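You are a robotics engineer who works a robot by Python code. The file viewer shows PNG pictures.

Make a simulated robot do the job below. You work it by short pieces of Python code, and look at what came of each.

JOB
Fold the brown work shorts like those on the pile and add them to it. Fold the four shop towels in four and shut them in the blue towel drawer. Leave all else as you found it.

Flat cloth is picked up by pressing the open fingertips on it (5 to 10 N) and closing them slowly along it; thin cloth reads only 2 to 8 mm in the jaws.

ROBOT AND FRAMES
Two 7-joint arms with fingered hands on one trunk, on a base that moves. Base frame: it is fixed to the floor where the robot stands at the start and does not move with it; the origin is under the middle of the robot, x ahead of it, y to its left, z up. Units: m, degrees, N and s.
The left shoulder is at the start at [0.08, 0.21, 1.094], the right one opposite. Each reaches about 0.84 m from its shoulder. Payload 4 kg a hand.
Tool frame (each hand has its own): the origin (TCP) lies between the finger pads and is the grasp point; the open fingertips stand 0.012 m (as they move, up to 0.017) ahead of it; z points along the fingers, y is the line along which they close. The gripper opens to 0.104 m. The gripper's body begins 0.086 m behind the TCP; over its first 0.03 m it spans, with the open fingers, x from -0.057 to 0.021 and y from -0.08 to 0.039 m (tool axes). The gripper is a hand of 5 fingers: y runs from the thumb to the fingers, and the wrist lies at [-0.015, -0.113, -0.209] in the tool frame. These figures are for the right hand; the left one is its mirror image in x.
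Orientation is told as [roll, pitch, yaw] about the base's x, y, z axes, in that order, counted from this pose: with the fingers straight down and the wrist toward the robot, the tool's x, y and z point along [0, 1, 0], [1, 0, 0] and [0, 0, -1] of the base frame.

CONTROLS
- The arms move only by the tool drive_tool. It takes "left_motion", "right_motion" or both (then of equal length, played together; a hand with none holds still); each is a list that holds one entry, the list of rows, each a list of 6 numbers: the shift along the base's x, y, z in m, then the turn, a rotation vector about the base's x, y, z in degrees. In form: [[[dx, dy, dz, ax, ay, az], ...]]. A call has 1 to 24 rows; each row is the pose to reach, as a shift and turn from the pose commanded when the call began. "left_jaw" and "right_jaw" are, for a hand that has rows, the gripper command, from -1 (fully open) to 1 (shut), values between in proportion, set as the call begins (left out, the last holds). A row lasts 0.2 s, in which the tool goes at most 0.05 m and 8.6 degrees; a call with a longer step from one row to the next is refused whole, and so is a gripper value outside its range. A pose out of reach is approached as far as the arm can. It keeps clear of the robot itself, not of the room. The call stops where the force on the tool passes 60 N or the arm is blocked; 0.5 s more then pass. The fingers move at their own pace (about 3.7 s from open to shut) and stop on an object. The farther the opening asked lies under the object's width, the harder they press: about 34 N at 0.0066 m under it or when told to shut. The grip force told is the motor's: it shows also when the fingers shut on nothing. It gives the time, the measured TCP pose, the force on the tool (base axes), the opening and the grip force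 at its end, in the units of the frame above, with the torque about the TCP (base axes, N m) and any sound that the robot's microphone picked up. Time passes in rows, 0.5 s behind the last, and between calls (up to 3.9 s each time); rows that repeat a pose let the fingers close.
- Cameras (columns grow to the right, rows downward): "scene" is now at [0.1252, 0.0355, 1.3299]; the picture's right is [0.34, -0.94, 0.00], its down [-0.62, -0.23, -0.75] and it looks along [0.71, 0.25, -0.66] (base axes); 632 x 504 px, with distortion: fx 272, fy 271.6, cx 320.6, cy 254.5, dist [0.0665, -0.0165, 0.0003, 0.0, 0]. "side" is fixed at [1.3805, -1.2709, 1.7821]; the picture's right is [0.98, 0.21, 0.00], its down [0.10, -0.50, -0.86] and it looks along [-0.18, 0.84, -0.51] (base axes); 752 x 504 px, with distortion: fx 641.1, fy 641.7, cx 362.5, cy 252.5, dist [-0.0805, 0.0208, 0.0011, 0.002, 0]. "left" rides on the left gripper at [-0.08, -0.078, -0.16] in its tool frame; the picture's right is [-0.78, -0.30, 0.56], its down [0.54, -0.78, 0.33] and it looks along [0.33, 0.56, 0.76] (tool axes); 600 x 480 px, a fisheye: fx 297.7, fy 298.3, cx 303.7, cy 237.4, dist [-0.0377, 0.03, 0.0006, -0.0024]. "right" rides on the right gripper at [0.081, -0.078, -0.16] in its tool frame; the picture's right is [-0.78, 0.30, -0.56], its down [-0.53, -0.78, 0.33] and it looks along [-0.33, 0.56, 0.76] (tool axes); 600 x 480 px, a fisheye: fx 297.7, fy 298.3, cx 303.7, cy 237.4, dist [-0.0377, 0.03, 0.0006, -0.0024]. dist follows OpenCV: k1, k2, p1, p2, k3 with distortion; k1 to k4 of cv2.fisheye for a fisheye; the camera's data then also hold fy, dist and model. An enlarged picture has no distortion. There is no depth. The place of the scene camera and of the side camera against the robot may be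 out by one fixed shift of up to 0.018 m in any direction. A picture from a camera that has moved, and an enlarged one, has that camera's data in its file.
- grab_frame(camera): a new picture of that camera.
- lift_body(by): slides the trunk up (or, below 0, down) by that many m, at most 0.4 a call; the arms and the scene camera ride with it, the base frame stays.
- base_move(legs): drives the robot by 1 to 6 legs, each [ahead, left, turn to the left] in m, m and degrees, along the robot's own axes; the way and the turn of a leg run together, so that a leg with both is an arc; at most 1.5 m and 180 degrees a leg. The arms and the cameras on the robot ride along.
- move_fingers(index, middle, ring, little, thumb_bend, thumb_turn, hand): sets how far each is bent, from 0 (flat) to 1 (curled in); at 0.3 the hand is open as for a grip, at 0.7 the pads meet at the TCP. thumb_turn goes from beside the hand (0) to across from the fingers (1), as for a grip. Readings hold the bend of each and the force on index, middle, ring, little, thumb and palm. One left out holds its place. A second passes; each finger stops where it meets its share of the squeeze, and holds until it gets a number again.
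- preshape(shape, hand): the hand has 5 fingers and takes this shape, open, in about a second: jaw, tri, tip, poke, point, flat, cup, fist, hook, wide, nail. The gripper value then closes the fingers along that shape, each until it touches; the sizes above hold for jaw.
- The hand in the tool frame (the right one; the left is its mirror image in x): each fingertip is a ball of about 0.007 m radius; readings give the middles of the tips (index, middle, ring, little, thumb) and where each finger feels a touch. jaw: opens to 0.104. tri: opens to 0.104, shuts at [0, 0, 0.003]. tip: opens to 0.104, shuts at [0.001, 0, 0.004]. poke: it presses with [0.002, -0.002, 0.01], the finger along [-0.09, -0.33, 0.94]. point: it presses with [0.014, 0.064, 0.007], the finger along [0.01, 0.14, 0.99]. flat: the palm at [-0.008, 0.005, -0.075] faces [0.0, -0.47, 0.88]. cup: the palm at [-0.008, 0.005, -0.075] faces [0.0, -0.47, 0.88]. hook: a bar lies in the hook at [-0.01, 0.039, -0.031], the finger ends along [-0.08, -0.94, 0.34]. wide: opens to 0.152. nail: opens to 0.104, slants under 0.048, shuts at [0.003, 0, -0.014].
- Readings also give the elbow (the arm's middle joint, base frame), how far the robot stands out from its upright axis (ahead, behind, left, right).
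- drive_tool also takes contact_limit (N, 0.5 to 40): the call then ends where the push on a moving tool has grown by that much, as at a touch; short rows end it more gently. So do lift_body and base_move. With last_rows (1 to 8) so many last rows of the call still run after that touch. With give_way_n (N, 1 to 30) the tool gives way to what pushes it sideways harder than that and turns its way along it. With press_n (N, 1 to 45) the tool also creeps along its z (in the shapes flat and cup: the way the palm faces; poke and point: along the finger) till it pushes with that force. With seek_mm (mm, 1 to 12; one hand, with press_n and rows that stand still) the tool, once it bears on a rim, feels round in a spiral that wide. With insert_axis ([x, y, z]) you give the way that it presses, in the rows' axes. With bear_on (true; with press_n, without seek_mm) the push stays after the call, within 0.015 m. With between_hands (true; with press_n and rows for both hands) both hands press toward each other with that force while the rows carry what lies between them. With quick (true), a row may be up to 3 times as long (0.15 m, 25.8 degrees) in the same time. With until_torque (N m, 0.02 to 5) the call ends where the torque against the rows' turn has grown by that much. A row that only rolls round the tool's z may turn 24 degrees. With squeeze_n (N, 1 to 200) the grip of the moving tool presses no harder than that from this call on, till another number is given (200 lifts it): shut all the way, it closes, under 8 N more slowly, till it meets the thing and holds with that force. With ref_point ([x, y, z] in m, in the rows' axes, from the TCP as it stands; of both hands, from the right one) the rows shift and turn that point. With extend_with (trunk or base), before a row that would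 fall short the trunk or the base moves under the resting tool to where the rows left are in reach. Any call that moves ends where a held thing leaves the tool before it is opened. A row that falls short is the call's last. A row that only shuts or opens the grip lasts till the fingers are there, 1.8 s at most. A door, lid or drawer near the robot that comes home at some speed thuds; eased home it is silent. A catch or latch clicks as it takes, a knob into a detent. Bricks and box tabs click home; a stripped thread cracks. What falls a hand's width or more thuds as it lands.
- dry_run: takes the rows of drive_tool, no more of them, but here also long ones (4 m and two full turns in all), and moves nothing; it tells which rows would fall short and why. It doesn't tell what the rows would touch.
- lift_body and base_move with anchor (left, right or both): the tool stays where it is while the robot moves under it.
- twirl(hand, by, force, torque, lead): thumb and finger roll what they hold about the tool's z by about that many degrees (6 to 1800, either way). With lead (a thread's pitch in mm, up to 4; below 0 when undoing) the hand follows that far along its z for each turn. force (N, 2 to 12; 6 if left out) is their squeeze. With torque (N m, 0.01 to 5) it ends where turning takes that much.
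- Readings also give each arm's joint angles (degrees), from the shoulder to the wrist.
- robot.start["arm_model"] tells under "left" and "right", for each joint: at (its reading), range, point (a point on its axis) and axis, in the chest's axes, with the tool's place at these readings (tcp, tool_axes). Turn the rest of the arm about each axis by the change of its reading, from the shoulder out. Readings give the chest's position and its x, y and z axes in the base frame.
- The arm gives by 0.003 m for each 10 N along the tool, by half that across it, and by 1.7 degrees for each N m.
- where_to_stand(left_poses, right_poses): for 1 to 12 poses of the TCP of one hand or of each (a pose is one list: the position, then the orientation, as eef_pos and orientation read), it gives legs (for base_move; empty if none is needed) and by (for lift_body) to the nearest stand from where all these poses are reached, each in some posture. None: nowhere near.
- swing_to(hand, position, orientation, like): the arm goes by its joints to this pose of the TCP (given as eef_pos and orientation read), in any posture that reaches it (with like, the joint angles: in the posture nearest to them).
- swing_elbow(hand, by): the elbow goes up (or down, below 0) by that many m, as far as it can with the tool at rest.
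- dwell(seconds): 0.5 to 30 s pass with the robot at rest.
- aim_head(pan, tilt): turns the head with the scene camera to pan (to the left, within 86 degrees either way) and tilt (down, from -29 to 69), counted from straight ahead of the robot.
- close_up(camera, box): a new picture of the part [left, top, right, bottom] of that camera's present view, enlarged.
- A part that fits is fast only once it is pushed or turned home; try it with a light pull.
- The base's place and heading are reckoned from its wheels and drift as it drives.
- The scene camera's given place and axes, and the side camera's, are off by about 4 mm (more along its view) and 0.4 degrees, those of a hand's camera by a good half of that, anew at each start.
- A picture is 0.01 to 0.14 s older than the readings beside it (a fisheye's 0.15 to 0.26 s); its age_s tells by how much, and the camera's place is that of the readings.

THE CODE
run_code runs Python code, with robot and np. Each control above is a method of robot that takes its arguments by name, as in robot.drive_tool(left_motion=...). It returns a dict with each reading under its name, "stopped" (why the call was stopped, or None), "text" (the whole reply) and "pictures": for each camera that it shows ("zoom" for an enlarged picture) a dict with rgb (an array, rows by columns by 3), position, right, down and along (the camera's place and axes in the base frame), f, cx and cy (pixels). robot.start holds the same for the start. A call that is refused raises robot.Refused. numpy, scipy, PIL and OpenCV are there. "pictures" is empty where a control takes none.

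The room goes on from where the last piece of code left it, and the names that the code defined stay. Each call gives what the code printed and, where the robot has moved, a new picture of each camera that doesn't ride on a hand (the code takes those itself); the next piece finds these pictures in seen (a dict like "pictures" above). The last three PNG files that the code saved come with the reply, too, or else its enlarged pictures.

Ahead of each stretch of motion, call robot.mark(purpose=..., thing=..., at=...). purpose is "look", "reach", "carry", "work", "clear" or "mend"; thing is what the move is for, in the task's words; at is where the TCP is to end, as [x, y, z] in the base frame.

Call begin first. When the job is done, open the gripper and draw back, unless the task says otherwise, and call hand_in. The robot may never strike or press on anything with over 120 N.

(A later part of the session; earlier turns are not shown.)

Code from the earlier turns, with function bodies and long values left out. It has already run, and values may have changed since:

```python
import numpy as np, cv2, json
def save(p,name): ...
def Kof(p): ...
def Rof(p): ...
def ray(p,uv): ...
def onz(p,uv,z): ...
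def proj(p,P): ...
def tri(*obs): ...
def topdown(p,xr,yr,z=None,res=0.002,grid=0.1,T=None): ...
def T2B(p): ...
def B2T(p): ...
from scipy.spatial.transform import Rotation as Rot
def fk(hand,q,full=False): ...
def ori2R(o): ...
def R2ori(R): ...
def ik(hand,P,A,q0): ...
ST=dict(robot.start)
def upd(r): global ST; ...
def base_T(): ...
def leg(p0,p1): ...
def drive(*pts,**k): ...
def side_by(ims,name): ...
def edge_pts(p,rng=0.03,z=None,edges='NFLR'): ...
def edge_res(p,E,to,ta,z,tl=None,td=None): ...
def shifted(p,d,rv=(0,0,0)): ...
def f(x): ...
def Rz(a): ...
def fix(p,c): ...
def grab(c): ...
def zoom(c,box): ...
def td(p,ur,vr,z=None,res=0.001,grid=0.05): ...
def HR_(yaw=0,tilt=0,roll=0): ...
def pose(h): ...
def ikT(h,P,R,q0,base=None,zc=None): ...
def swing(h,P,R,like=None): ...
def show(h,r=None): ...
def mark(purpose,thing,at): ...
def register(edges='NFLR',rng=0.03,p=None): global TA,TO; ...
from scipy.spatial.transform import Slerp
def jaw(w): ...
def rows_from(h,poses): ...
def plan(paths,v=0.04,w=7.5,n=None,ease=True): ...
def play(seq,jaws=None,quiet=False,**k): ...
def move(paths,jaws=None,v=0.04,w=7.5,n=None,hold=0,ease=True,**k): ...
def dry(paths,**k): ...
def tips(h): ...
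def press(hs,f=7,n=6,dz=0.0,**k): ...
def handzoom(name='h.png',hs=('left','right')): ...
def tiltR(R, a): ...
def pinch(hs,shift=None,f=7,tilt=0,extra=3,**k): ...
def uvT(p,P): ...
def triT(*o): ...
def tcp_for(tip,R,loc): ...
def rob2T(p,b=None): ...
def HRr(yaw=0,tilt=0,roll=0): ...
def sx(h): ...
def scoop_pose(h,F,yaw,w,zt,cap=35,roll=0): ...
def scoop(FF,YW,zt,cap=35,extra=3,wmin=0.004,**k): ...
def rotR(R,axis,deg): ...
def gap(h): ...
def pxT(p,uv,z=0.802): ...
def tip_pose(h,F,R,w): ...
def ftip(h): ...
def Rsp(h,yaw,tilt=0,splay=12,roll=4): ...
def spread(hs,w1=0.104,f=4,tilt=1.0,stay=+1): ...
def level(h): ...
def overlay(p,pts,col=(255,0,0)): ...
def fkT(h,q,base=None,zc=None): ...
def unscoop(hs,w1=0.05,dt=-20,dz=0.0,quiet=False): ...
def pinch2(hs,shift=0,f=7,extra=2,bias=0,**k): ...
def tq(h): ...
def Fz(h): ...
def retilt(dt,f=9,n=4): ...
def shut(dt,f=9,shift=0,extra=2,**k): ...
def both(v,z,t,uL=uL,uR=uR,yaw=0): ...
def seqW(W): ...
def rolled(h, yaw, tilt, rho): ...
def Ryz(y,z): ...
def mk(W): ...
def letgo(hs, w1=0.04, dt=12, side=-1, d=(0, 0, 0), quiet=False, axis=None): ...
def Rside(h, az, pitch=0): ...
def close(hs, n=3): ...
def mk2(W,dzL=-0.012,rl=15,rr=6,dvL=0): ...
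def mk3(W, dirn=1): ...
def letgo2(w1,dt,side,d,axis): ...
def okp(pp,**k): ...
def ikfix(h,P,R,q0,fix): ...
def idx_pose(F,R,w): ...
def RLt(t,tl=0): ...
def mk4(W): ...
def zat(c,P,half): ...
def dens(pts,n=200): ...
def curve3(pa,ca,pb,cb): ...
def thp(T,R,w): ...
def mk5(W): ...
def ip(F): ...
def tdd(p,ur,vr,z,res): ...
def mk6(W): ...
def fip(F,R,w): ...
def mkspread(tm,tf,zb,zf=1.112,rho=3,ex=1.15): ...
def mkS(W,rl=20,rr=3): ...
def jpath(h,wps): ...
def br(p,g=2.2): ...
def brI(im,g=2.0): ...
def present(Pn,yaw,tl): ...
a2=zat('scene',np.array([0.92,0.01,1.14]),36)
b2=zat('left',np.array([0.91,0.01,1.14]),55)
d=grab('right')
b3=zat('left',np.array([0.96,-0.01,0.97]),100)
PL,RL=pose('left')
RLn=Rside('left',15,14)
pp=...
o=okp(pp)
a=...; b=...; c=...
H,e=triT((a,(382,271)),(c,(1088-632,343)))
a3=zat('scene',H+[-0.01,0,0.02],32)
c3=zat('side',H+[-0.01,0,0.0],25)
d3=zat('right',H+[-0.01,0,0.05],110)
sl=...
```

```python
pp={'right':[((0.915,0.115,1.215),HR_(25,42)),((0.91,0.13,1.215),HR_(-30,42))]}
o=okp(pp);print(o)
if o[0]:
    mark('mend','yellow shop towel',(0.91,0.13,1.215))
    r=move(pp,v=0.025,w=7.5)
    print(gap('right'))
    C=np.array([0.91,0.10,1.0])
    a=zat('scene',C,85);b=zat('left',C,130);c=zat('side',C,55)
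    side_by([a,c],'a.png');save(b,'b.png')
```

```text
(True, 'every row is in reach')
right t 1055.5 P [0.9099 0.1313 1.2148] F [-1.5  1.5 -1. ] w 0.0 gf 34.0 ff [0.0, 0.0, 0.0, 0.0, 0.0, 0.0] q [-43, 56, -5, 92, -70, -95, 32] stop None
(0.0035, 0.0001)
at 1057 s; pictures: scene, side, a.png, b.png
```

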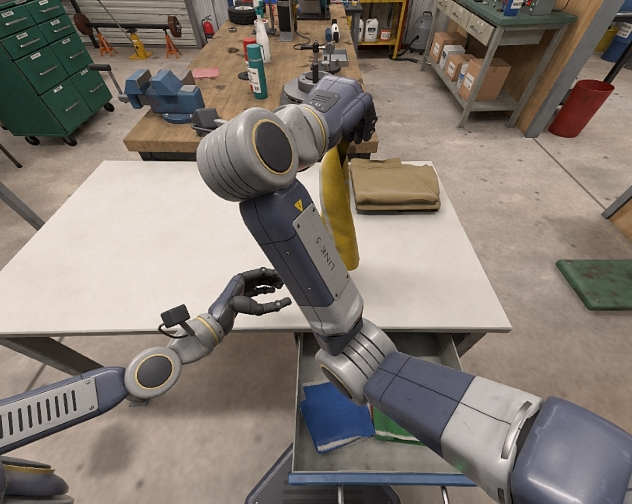

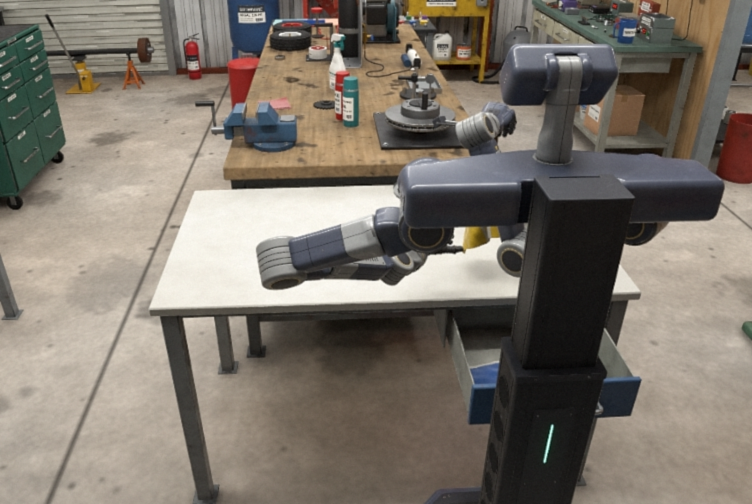

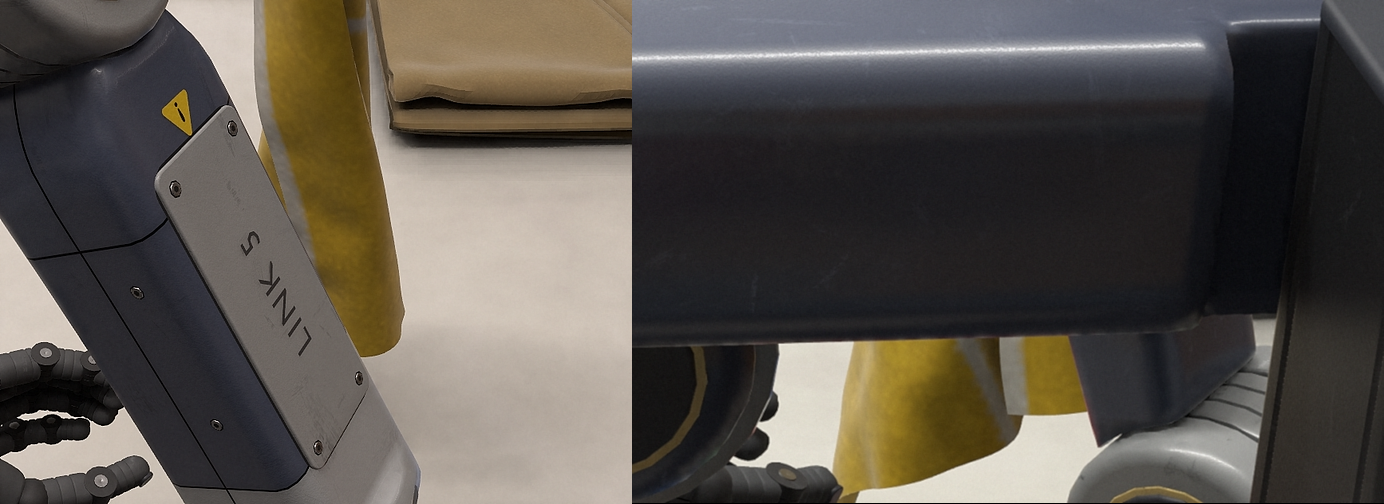

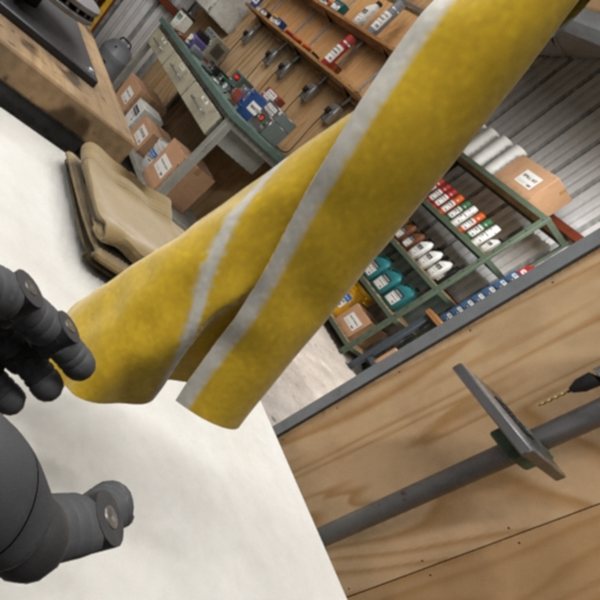

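```python
b=zat('left',np.array([0.91,0.09,0.96]),60);c=zat('side',np.array([0.91,0.09,0.95]),30);d=zat('right',np.array([0.91,0.09,0.96]),70)
side_by([b,d],'a.png');save(c,'b.png')
print('elbow',B2T(ST['right_elbow']),B2T(ST['left_elbow']),tips('left'))
```

```text
elbow [ 0.9265 -0.1583  1.03  ] [ 0.3869 -0.3068  1.112 ] [[ 0.7984  0.0268  0.9751]
 [ 0.7944  0.0262  0.959 ]
 [ 0.7866  0.0257  0.944 ]
 [ 0.7706  0.0218  0.9312]
 [ 0.8095 -0.027   0.9693]]
at 1057 s; pictures: a.png, b.png
```

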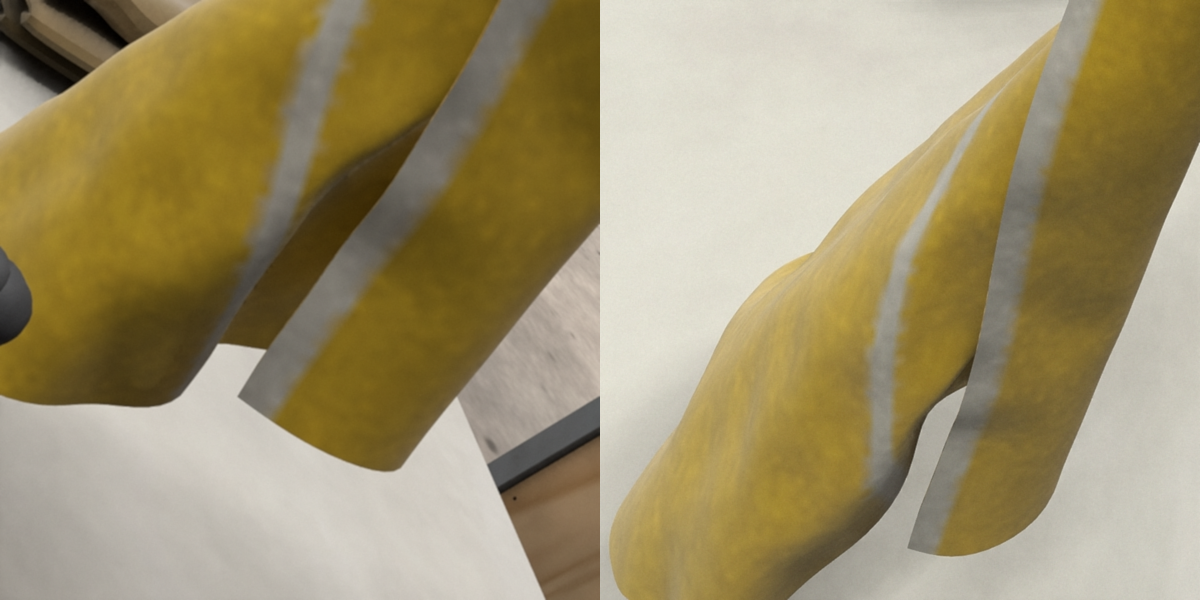

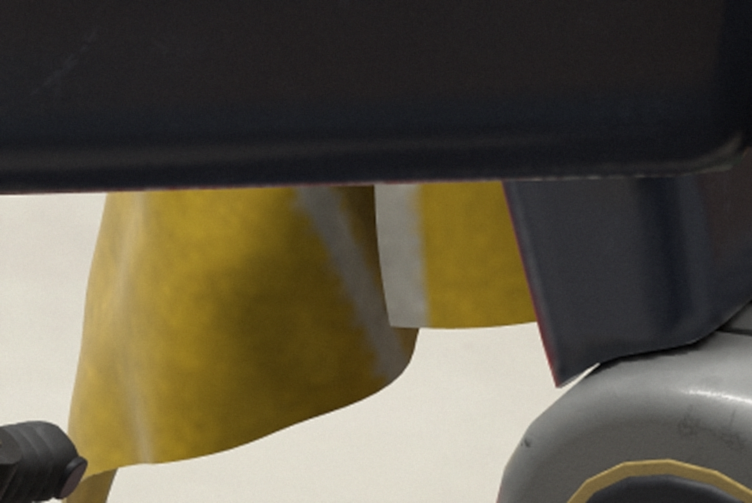

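```python
H,e=triT((b,(238,395)),(d,(907-600,548)),(c,(389,326)));print(H,e,triT((b,(238,395)),(d,(907-600,548))))
curve3(b,[(270,347),(330,265),(385,195),(430,120),(490,10)],d,[(x-600,y) for x,y in [(907,548),(935,480),(968,385),(985,290),(1005,190),(1035,95),(1068,0)]])
print('bottom');curve3(b,[(275,420),(330,450),(390,470)],d,[(x-600,y) for x,y in [(907,548),(945,556),(990,548),(1030,525),(1053,495)]])
print('body',triT((b,(245,262)),(d,(880-600,440))), triT((c,(385,360)),(d,(882-600,490))))
```

```text
[0.9097 0.0758 0.9411] [0.0021 0.0011 0.0015] (array([0.9122, 0.0767, 0.9382]), array([0.0008, 0.0008]))
(270, 347) [307. 548.] [0.9037 0.0745 0.9561] 0.0002
(330, 265) [322. 511.] [0.897  0.0768 0.9807] 0.0
(385, 195) [329. 495.] [0.8891 0.0758 1.0018] 0.0
(430, 120) [361. 405.] [0.8928 0.088  1.0156] 0.0
(490, 10) [377. 335.] [0.8875 0.0963 1.0382] 0.0
bottom
(275, 420) [343. 555.] [0.9203 0.0699 0.9412] 0.0
(330, 450) [391. 548.] [0.9333 0.064  0.9448] 0.0
(390, 470) [452. 496.] [0.9556 0.0658 0.9455] 0.0001
body (array([0.9   , 0.1007, 0.9571]), array([0.0034, 0.0034])) (array([0.9138, 0.0975, 0.921 ]), array([0.0009, 0.0009]))
at 1057 s; pictures: none, as the robot has not moved
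```

```python
R=Rside('left',2,5)
pp={'left':[fip((0.85,0.075,0.966),R,0.0385),fip((0.89,0.088,0.964),R,0.0385),fip((0.924,0.088,0.963),R,0.0385)]}
o=okp(pp);print(o)
if o[0]:
    mark('mend','yellow shop towel',tuple(pp['left'][-1][0]))
    r=move(pp,v=0.022)
    b=zat('left',np.array([0.92,0.07,0.96]),85);d=zat('right',np.array([0.92,0.07,0.96]),60)
    side_by([b,d],'a.png');print(tips('left'))
```

```text
(True, 'every row is in reach')
left t 1058.7 P [0.9214 0.0605 0.9629] F [ 0.1  1.4 -1.9] w 0.0385 gf 0.0 ff [0.0, 0.0, 0.0, 0.1, 0.0, 0.1] q [53, 55, -118, 97, 84, 18, 54] stop None
[[0.9251 0.0871 0.9687]
 [0.9237 0.0876 0.9521]
 [0.9184 0.089  0.9361]
 [0.9042 0.0888 0.9208]
 [0.9251 0.0323 0.9621]]
at 1060 s; pictures: scene, side, a.png
```

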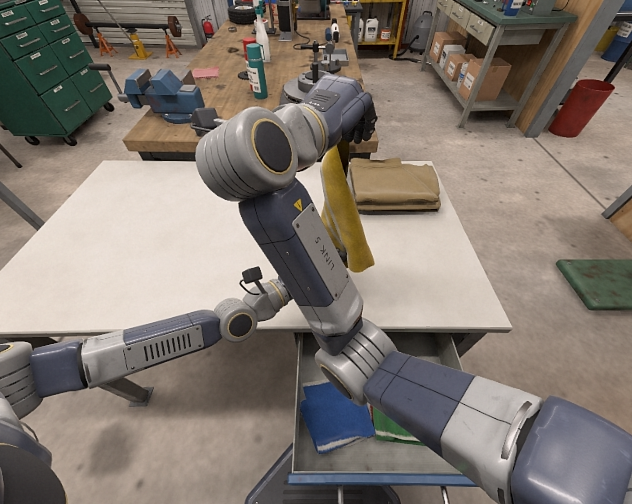

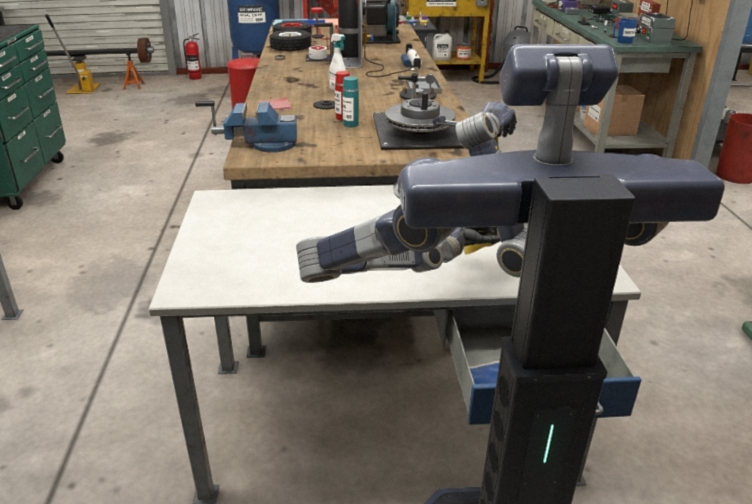

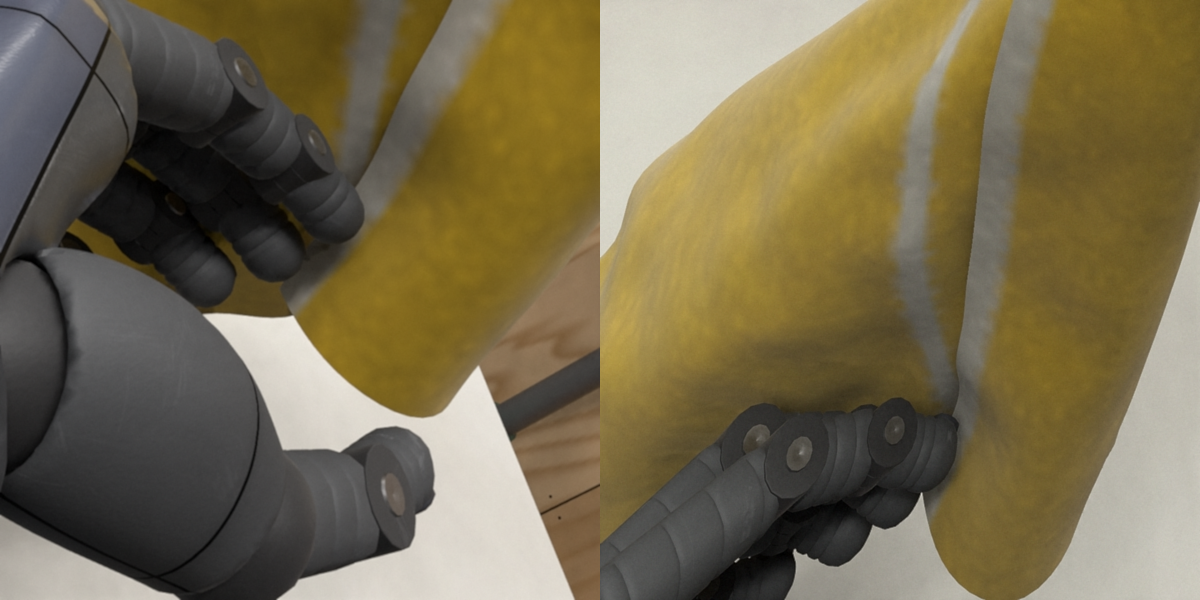

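```python
R=Rside('left',24,5)
r=move({'left':[fip((0.878,0.078,0.957),R,0.0385)]},v=0.018)
b=zat('left',np.array([0.91,0.08,0.96]),85);d=zat('right',np.array([0.91,0.08,0.96]),60)
side_by([b,d],'a.png');print(tips('left'))
```

```text
left t 1061.4 P [0.8871 0.0527 0.9575] F [ 1.2  1.9 -1.7] w 0.0385 gf 0.0 ff [0.0, 0.0, 0.0, 0.0, 0.0, 0.0] q [67, 41, -128, 107, 115, 34, 7] stop None
[[0.8808 0.0788 0.9633]
 [0.8791 0.0786 0.9467]
 [0.8736 0.078  0.9308]
 [0.8602 0.0726 0.9157]
 [0.9009 0.0278 0.9567]]
at 1064 s; pictures: scene, side, a.png
```

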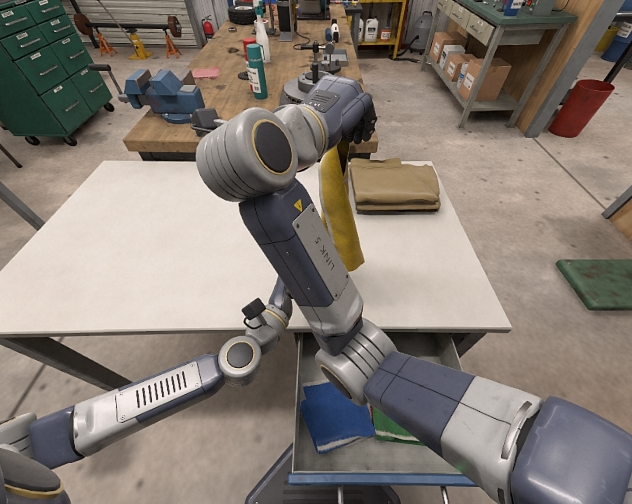

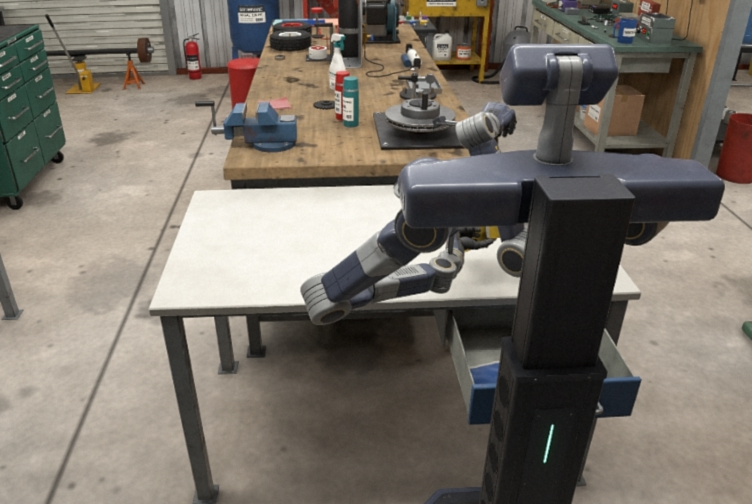

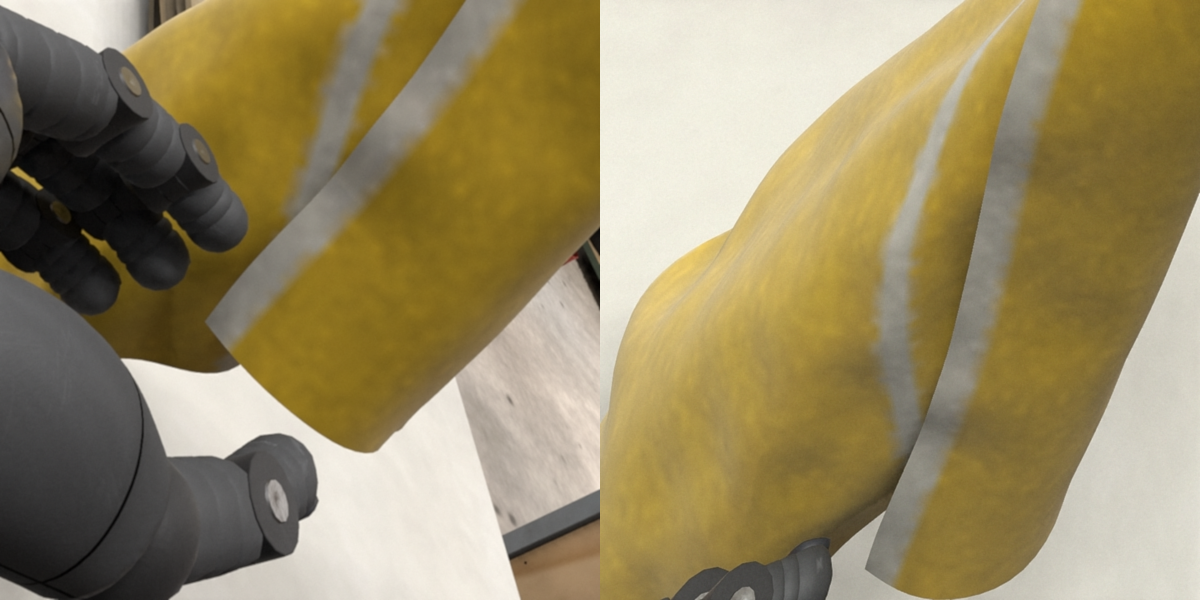

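```python
H,e=triT((b,(206,322)),(d,(865-600,569)));print(H,e)
curve3(b,[(240,275),(290,220),(340,168),(400,90)],d,[(x-600,y) for x,y in [(865,569),(890,495),(920,425),(950,340),(975,240),(1000,130),(1025,30)]])
print('bottom');curve3(b,[(240,367),(300,420),(365,452)],d,[(x-600,y) for x,y in [(865,569),(900,590),(950,599),(1010,580),(1050,535)]])
print('stripe on body');curve3(b,[(300,200),(325,140),(350,70)],d,[(x-600,y) for x,y in [(908,445),(900,380),(893,300),(905,230),(935,140),(965,70)]])
print('index',triT((b,(215,218)),(d,(808-600,568))),tips('left')[0])
```

```text
[0.9086 0.0823 0.9362] [0.001 0.001]
(240, 275) [265. 569.] [0.9006 0.0794 0.9546] 0.0009
(290, 220) [265. 569.] [0.8923 0.0758 0.9754] 0.0
(340, 168) [313. 442.] [0.9006 0.0924 0.9855] 0.0
(400, 90) [323. 416.] [0.8924 0.0913 1.0085] 0.0
bottom
(240, 367) [300. 590.] [0.9173 0.0733 0.9377] 0.0001
(300, 420) [370. 593.] [0.9325 0.0634 0.9424] 0.0
(365, 452) [442. 544.] [0.9523 0.0626 0.9462] 0.0
stripe on body
(300, 200) [305. 424.] [0.9071 0.1006 0.9691] 0.0
(325, 140) [301. 391.] [0.8999 0.1046 0.9836] 0.0
(350, 70) [297. 344.] [0.8927 0.111  0.9984] 0.0
index (array([0.8866, 0.0848, 0.9593]), array([0.0002, 0.0002])) [0.8808 0.0788 0.9633]
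at 1064 s; pictures: none, as the robot has not moved
```

```python
R=Rside('left',20,3)
r=move({'left':[fip((0.887,0.096,0.955),R,0.0385)]},v=0.008)
b=zat('left',np.array([0.905,0.09,0.96]),70);d=zat('right',np.array([0.905,0.09,0.955]),45)
side_by([b,d],'a.png');print(tips('left'))
```

```text
left t 1064.8 P [0.8925 0.07   0.9551] F [ 0.8  0.7 -1.3] w 0.0385 gf 0.1 ff [0.1, 0.0, 0.1, 0.1, 0.0, 0.1] q [65, 40, -122, 102, 107, 26, 18] stop None
[[0.8877 0.0963 0.9609]
 [0.8867 0.0965 0.9444]
 [0.8818 0.0964 0.9282]
 [0.8688 0.092  0.9124]
 [0.9047 0.0442 0.9545]]
at 1066 s; pictures: scene, side, a.png
```

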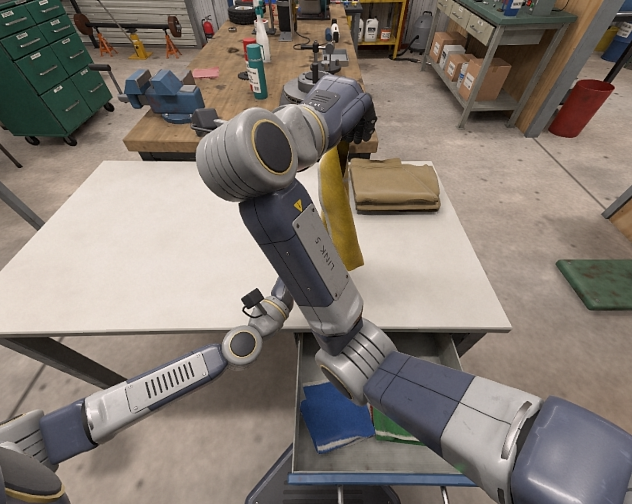

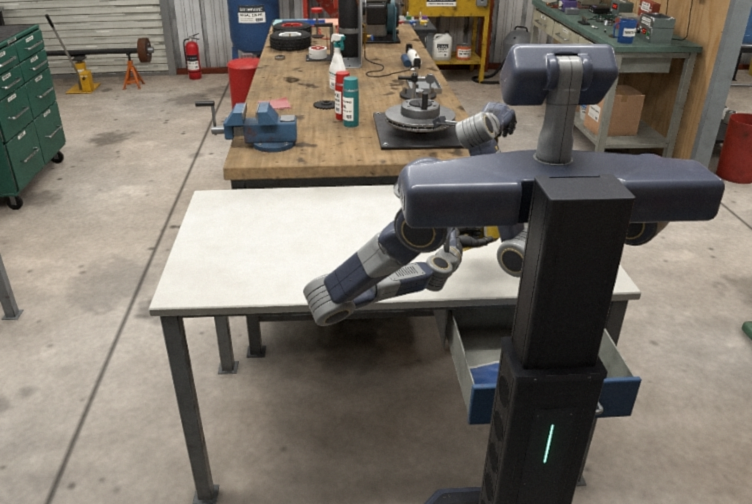

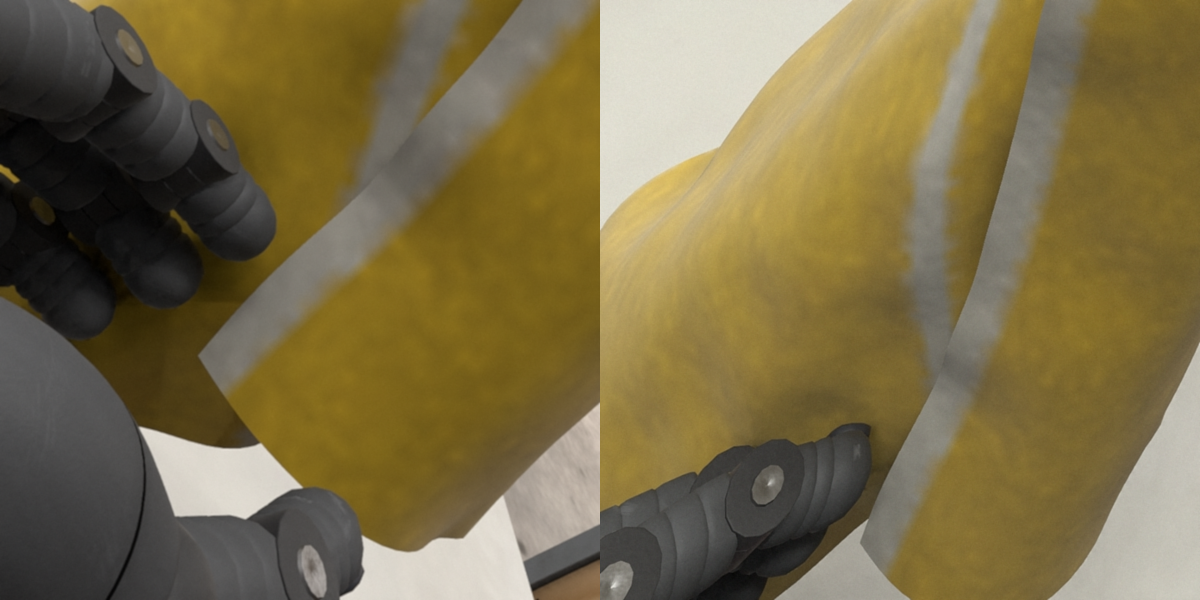

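```python
print('H',triT((b,(198,355)),(d,(860-600,541))))
print('hem/yellow',triT((b,(227,394)),(d,(888-600,580))))
print('index',triT((b,(236,222)),(d,(840-600,470))),tips('left')[0],uvT(b,tips('left')[0]),uvT(d,tips('left')[0])+[600,0])
curve3(b,[(240,305),(285,262),(330,220),(385,165)],d,[(x-600,y) for x,y in [(860,541),(885,480),(915,420),(945,355),(970,280),(1000,180),(1030,70)]])
```

```text
H (array([0.9055, 0.0903, 0.9362]), array([0.0007, 0.0007]))
hem/yellow (array([0.9089, 0.0809, 0.9397]), array([0.0005, 0.0005]))
index (array([0.8926, 0.0996, 0.9581]), array([0.0003, 0.0003])) [0.8877 0.0963 0.9609] [230.0038 210.5236] [822.3883 496.9214]
(240, 305) [303. 444.] [0.9118 0.1018 0.943 ] 0.0
(285, 262) [331. 385.] [0.914  0.1077 0.9534] 0.0
(330, 220) [345. 355.] [0.9118 0.1086 0.9662] 0.0004
(385, 165) [345. 355.] [0.9036 0.1039 0.9837] 0.0009
at 1066 s; pictures: none, as the robot has not moved
```

```python
d=zat('right',np.array([0.905,0.11,1.10]),130);b=zat('left',np.array([0.90,0.10,1.06]),130);a=zat('scene',np.array([0.905,0.11,1.10]),55)
side_by([d,b],'a.png');save(a,'b.png')
```

```text
at 1066 s; pictures: a.png, b.png
```

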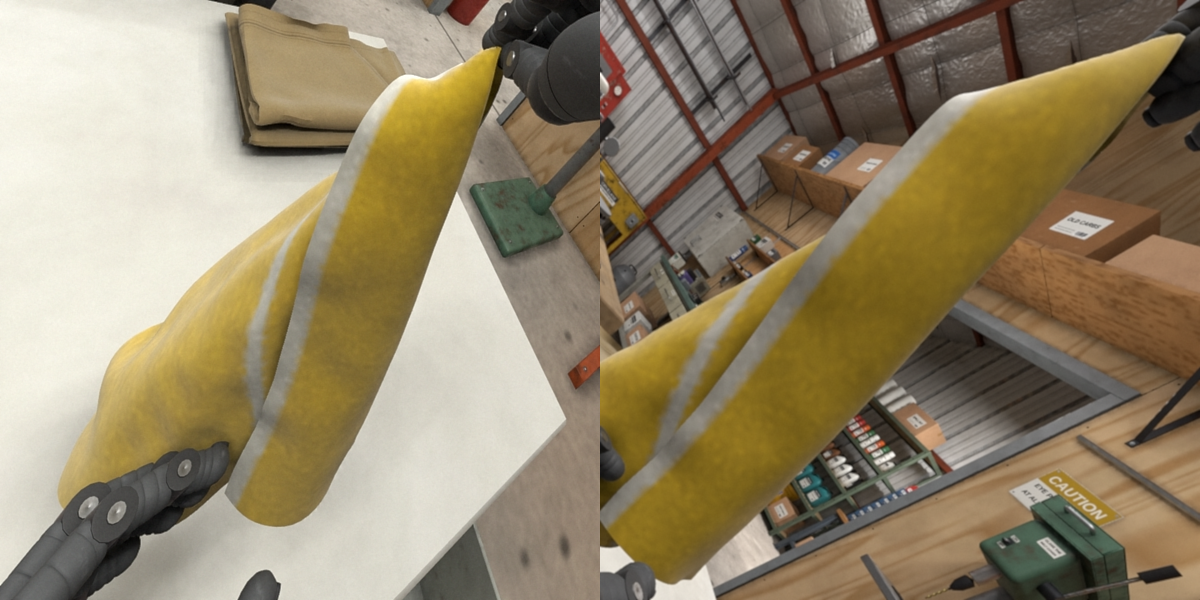

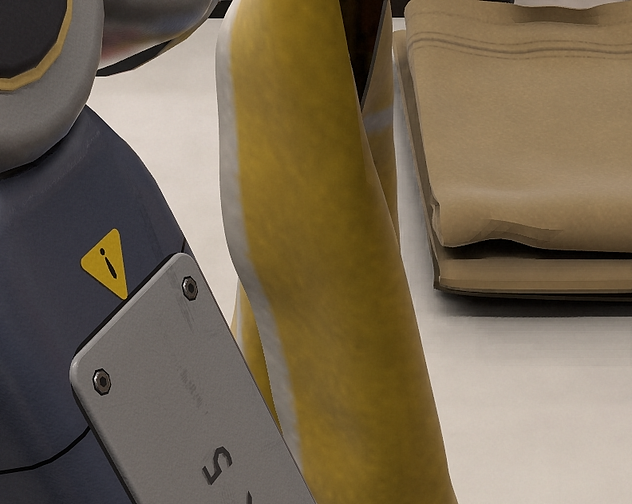

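```python
ce=[(400,76),(388,86),(365,120),(335,175),(312,230),(295,295),(275,370),(255,425),(225,492)]
print('scene-right');curve3(a,[(225,12),(217,60),(220,150),(228,240),(250,300),(272,400)],d,ce)
print('left-right');curve3(b,[(x-600,y) for x,y in [(965,94),(948,102),(900,150),(850,205),(800,262),(740,335),(680,420)]],d,ce)
print('body sil');curve3(b,[(x-600,y) for x,y in [(818,240),(770,265),(700,302),(630,345)]],d,[(335,175),(290,205),(240,245),(190,290),(163,322)])
print('stripe');curve3(b,[(x-600,y) for x,y in [(748,287),(720,330),(690,380),(665,435)]],d,[(297,228),(275,275),(258,320),(252,360),(258,405)])
```

```text
scene-right
(225, 12) [376. 103.] [0.8746 0.1489 1.1634] 0.0001
(217, 60) [358. 133.] [0.872  0.1439 1.1497] 0.0001
(220, 150) [330. 187.] [0.8728 0.1374 1.1206] 0.0001
(228, 240) [307. 250.] [0.8751 0.1268 1.0919] 0.0
(250, 300) [298. 285.] [0.8826 0.1236 1.068 ] 0.0001
(272, 400) [280. 351.] [0.8906 0.112  1.0308] 0.0
left-right
(365, 94) [391.  83.] [0.8827 0.1576 1.1684] 0.0001
(348, 102) [375. 105.] [0.8777 0.1519 1.159 ] 0.0
(300, 150) [363. 125.] [0.8837 0.1567 1.1407] 0.0
(250, 205) [355. 139.] [0.8955 0.1666 1.1189] 0.0
(200, 262) [350. 147.] [0.9139 0.1837 1.0917] 0.0
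(140, 335) [356. 137.] [0.9618 0.2331 1.0432] 0.0
(80, 420) [260. 410.] [0.8944 0.1009 1.0005] 0.0
body sil
(218, 240) [335. 175.] [0.895  0.1597 1.098 ] 0.001
(170, 265) [313. 190.] [0.895  0.1677 1.0758] 0.0001
(100, 302) [268. 223.] [0.8901 0.1755 1.0368] 0.0
(30, 345) [223. 260.] [0.8877 0.1848 0.9883] 0.0
stripe
(148, 287) [288. 247.] [0.8857 0.1466 1.0596] 0.0
(120, 330) [253. 356.] [0.8747 0.1118 1.0384] 0.0
(90, 380) [254. 377.] [0.8861 0.1109 1.0146] 0.0
(65, 435) [258. 405.] [0.9002 0.1063 0.988 ] 0.0007
at 1066 s; pictures: none, as the robot has not moved
```

```python
def Rroll(R,a): return R@Rot.from_euler('z',a,degrees=True).as_matrix()
R1=Rside('left',-18,0)
for s in (14,-14):
    Rt=Rroll(R1,s)
    if (Rt[:,0]@R1[:,1])<0: R2=Rt     # little-finger side leans toward the thumb side (near)
print(R2)
pp={'left':[fip((0.852,0.092,0.975),Rside('left',12,3),0.0385),fip((0.84,0.125,1.045),Rside('left',-5,0),0.0385),fip((0.853,0.153,1.108),R2,0.0385)]}
o=okp(pp);print(o)
if o[0]:
    mark('mend','yellow shop towel',tuple(pp['left'][-1][0]))
    r=move(pp,v=0.025)
    b=zat('left',np.array([0.875,0.135,1.10]),95);d=zat('right',np.array([0.875,0.135,1.10]),75);a=zat('scene',np.array([0.875,0.135,1.10]),45)
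    side_by([b,d],'a.png');save(a,'b.png');print(tips('left'))
```

```text
[[-0.0748  0.2998  0.9511]
 [-0.2301  0.9228 -0.309 ]
 [-0.9703 -0.2419  0.    ]]
(True, 'every row is in reach')
left t 1068.7 P [0.8422 0.1291 1.115 ] F [ 0.2  1.1 -1.1] w 0.0385 gf 0.0 ff [0.0, 0.0, 0.0, 0.1, 0.0, 0.1] q [47, 60, -71, 82, 125, -50, 34] stop None
[[0.8546 0.1535 1.1147]
 [0.8536 0.1503 1.0985]
 [0.8493 0.1492 1.0822]
 [0.836  0.15   1.0661]
 [0.8359 0.102  1.1212]]
at 1069 s; pictures: scene, side, a.png, b.png
```

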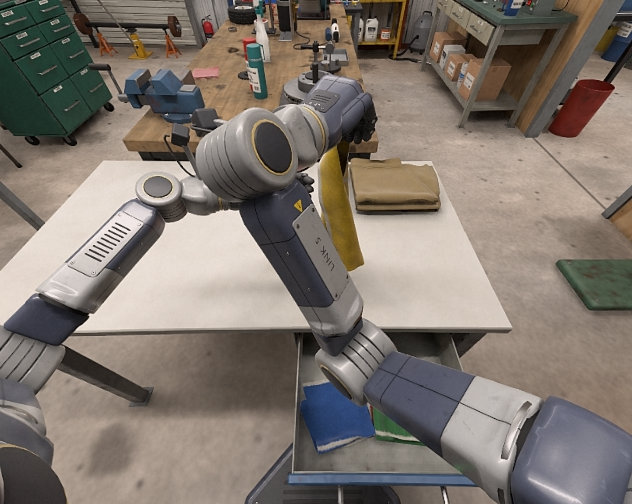

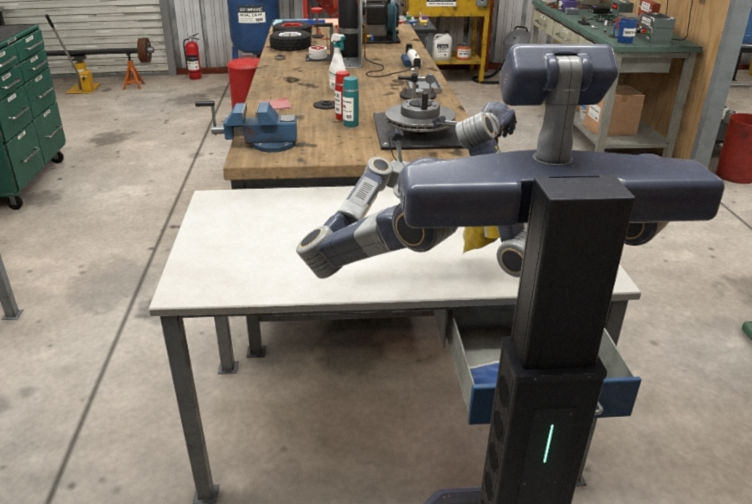

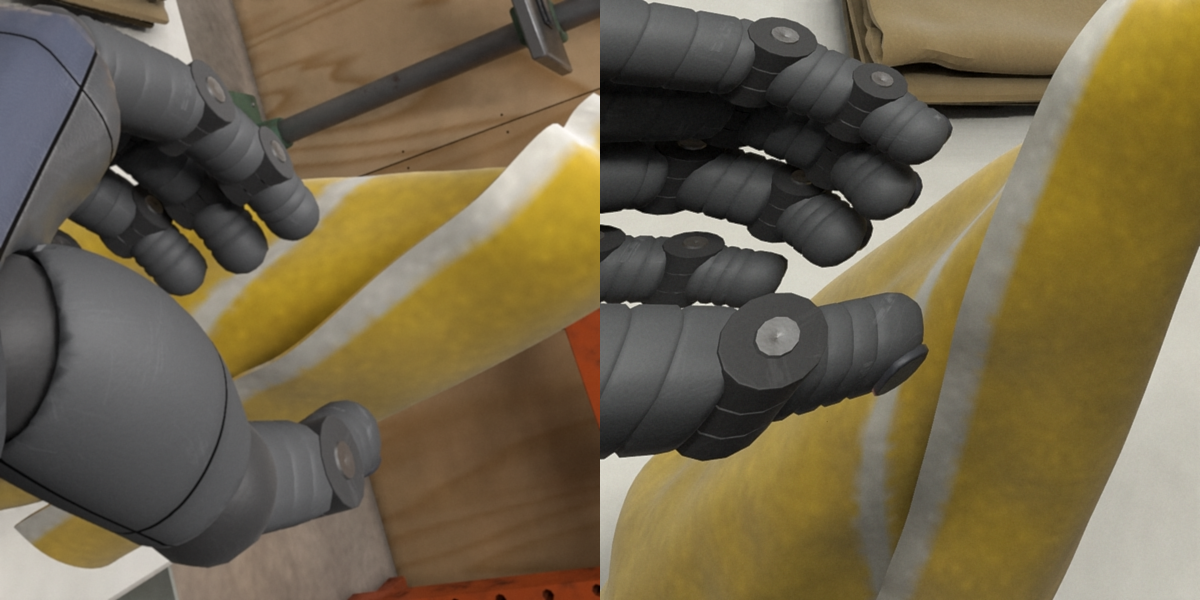

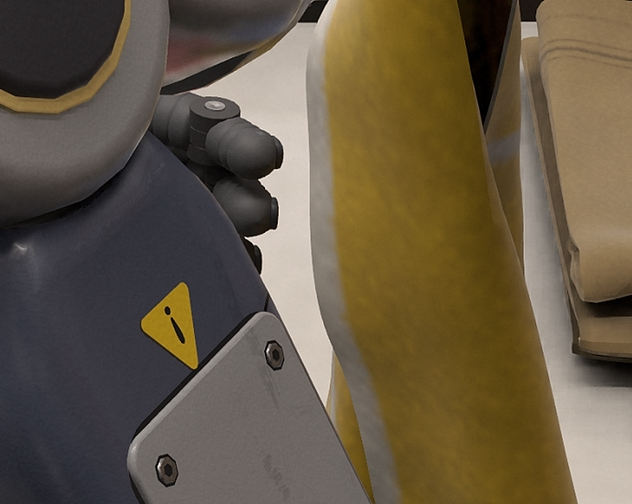

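```python
ce=[(x-600,y) for x,y in [(1105,0),(1060,65),(1020,145),(990,225),(962,305),(935,405),(915,490),(885,590)]]
curve3(b,[(520,155),(470,203),(420,240),(360,290),(300,340),(245,372)],d,ce)
print('H',uvT(b,[0.909,0.082,0.936]))
print('index',triT((b,(290,208)),(d,(915-600,130))),tips('left')[0])
```

```text
(520, 155) [492.  18.] [0.8737 0.1482 1.1678] 0.0
(470, 203) [454.  77.] [0.8683 0.1407 1.1542] 0.0001
(420, 240) [427. 131.] [0.8679 0.136  1.1397] 0.0001
(360, 290) [396. 208.] [0.8688 0.1287 1.12  ] 0.0001
(300, 340) [367. 292.] [0.8711 0.1208 1.098 ] 0.0001
(245, 372) [347. 359.] [0.8773 0.1164 1.0746] 0.0
H [ 19.3711 525.1641]
index (array([0.8529, 0.1531, 1.1172]), array([0.0015, 0.0015])) [0.8546 0.1535 1.1147]
at 1069 s; pictures: none, as the robot has not moved
```

```python
R3=Rroll(Rside('left',-25,-5),14) if (Rroll(R1,14)[:,0]@R1[:,1])<0 else Rroll(Rside('left',-25,-5),-14)
pp={'left':[fip((0.876,0.142,1.106),R3,0.0385),fip((0.891,0.127,1.10),R3,0.0385)]}
o=okp(pp);print(o)
if o[0]:
    r=move(pp,v=0.014)
    b=zat('left',np.array([0.88,0.12,1.10]),95);d=zat('right',np.array([0.88,0.12,1.09]),75)
    side_by([b,d],'a.png');print(tips('left'))
```

```text
(True, 'every row is in reach')
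left t 1069.9 P [0.8767 0.1053 1.1063] F [ 1.1  0.4 -1.2] w 0.0385 gf 0.2 ff [0.0, 0.1, 0.0, 0.0, 0.0, 0.0] q [43, 56, -71, 80, 129, -53, 30] stop None
[[0.8919 0.1282 1.106 ]
 [0.8917 0.1243 1.0899]
 [0.8885 0.123  1.0733]
 [0.8765 0.1244 1.0563]
 [0.867  0.0794 1.1131]]
at 1072 s; pictures: scene, side, a.png
```

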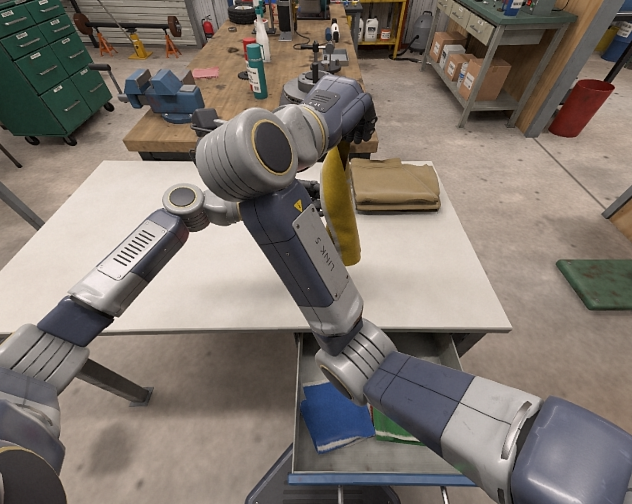

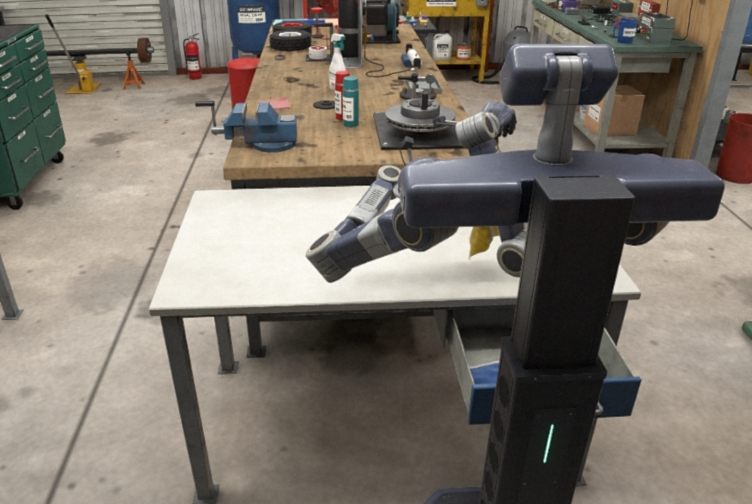

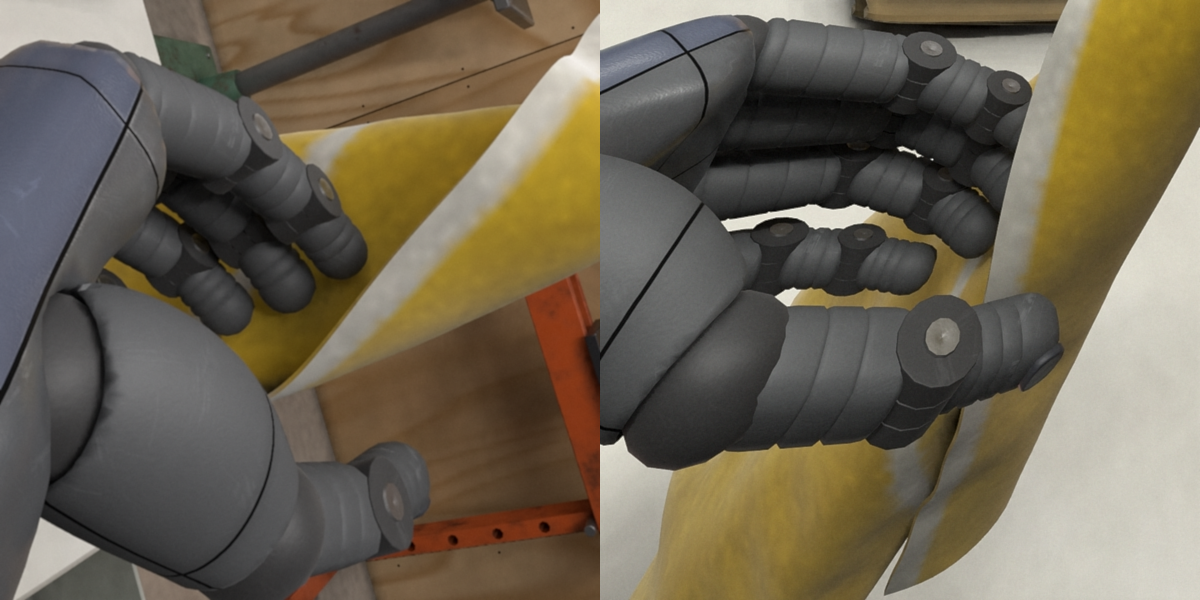

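```python
print(pxT(d,(284,595),0.938),pxT(d,(315,520),0.97),pxT(d,(360,410),1.03),pxT(d,(390,270),1.085))
c=zat('side',np.array([0.91,0.09,0.95]),30);a=zat('scene',np.array([0.91,0.1,0.98]),45);side_by([a,c],'a.png')
```

```text
[0.9215 0.0824 0.938 ] [0.917  0.0901 0.97  ] [0.9017 0.0966 1.03  ] [0.8835 0.1087 1.085 ]
at 1072 s; pictures: a.png
```

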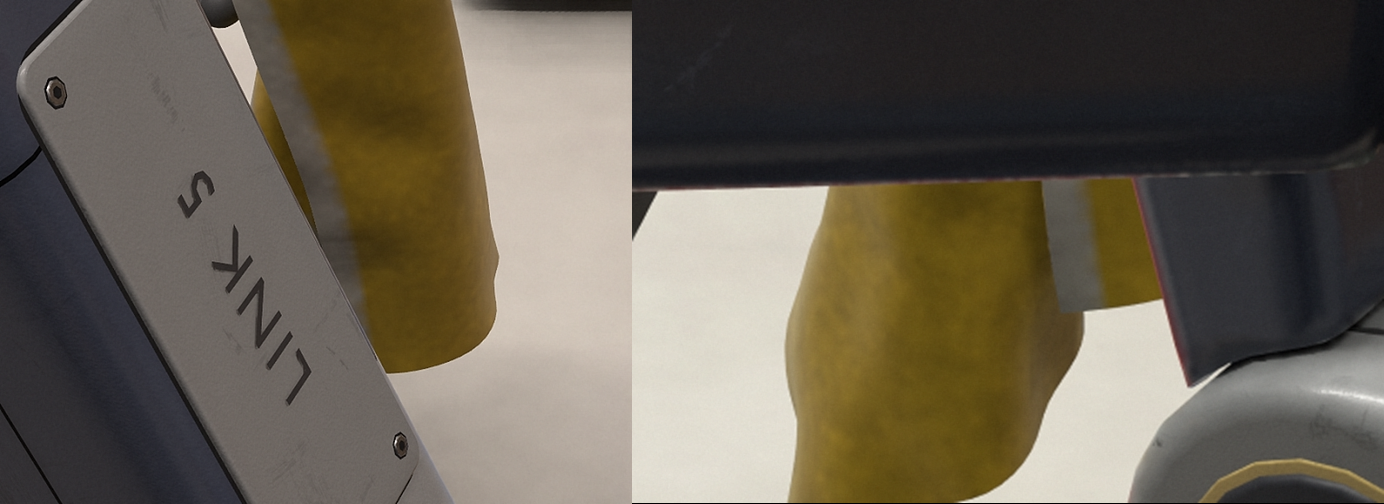

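```python
sg=14 if (Rroll(R1,14)[:,0]@R1[:,1])<0 else -14
Ra=Rroll(Rside('left',-25,-18),sg);Rb=Rroll(Rside('left',-20,-16),sg*0.6)
pp={'left':[fip((0.907,0.111,1.072),Ra,0.03),fip((0.924,0.096,1.025),Ra,0.024),fip((0.938,0.08,0.985),Rb,0.024)]}
o=okp(pp);print(o)
if o[0]:
    r=move(pp,{'left':0.024},v=0.016)
    b=zat('left',np.array([0.925,0.075,0.975]),95);d=zat('right',np.array([0.925,0.075,0.975]),55)
    side_by([b,d],'a.png');print(tips('left'),gap('right'))
```

```text
(True, 'every row is in reach')
left t 1074.7 P [0.9286 0.0631 0.986 ] F [ 1.6  2.1 -1.2] w 0.0244 gf 0.2 ff [0.0, 0.0, 0.0, 0.1, 0.1, 0.0] q [42, 27, -71, 74, 131, -50, 2] stop None
[[0.9373 0.08   0.9903]
 [0.9412 0.0767 0.9738]
 [0.9412 0.0756 0.9571]
 [0.9355 0.0771 0.9387]
 [0.9235 0.0443 0.9898]] (0.0035, 0.0001)
at 1075 s; pictures: scene, side, a.png
```

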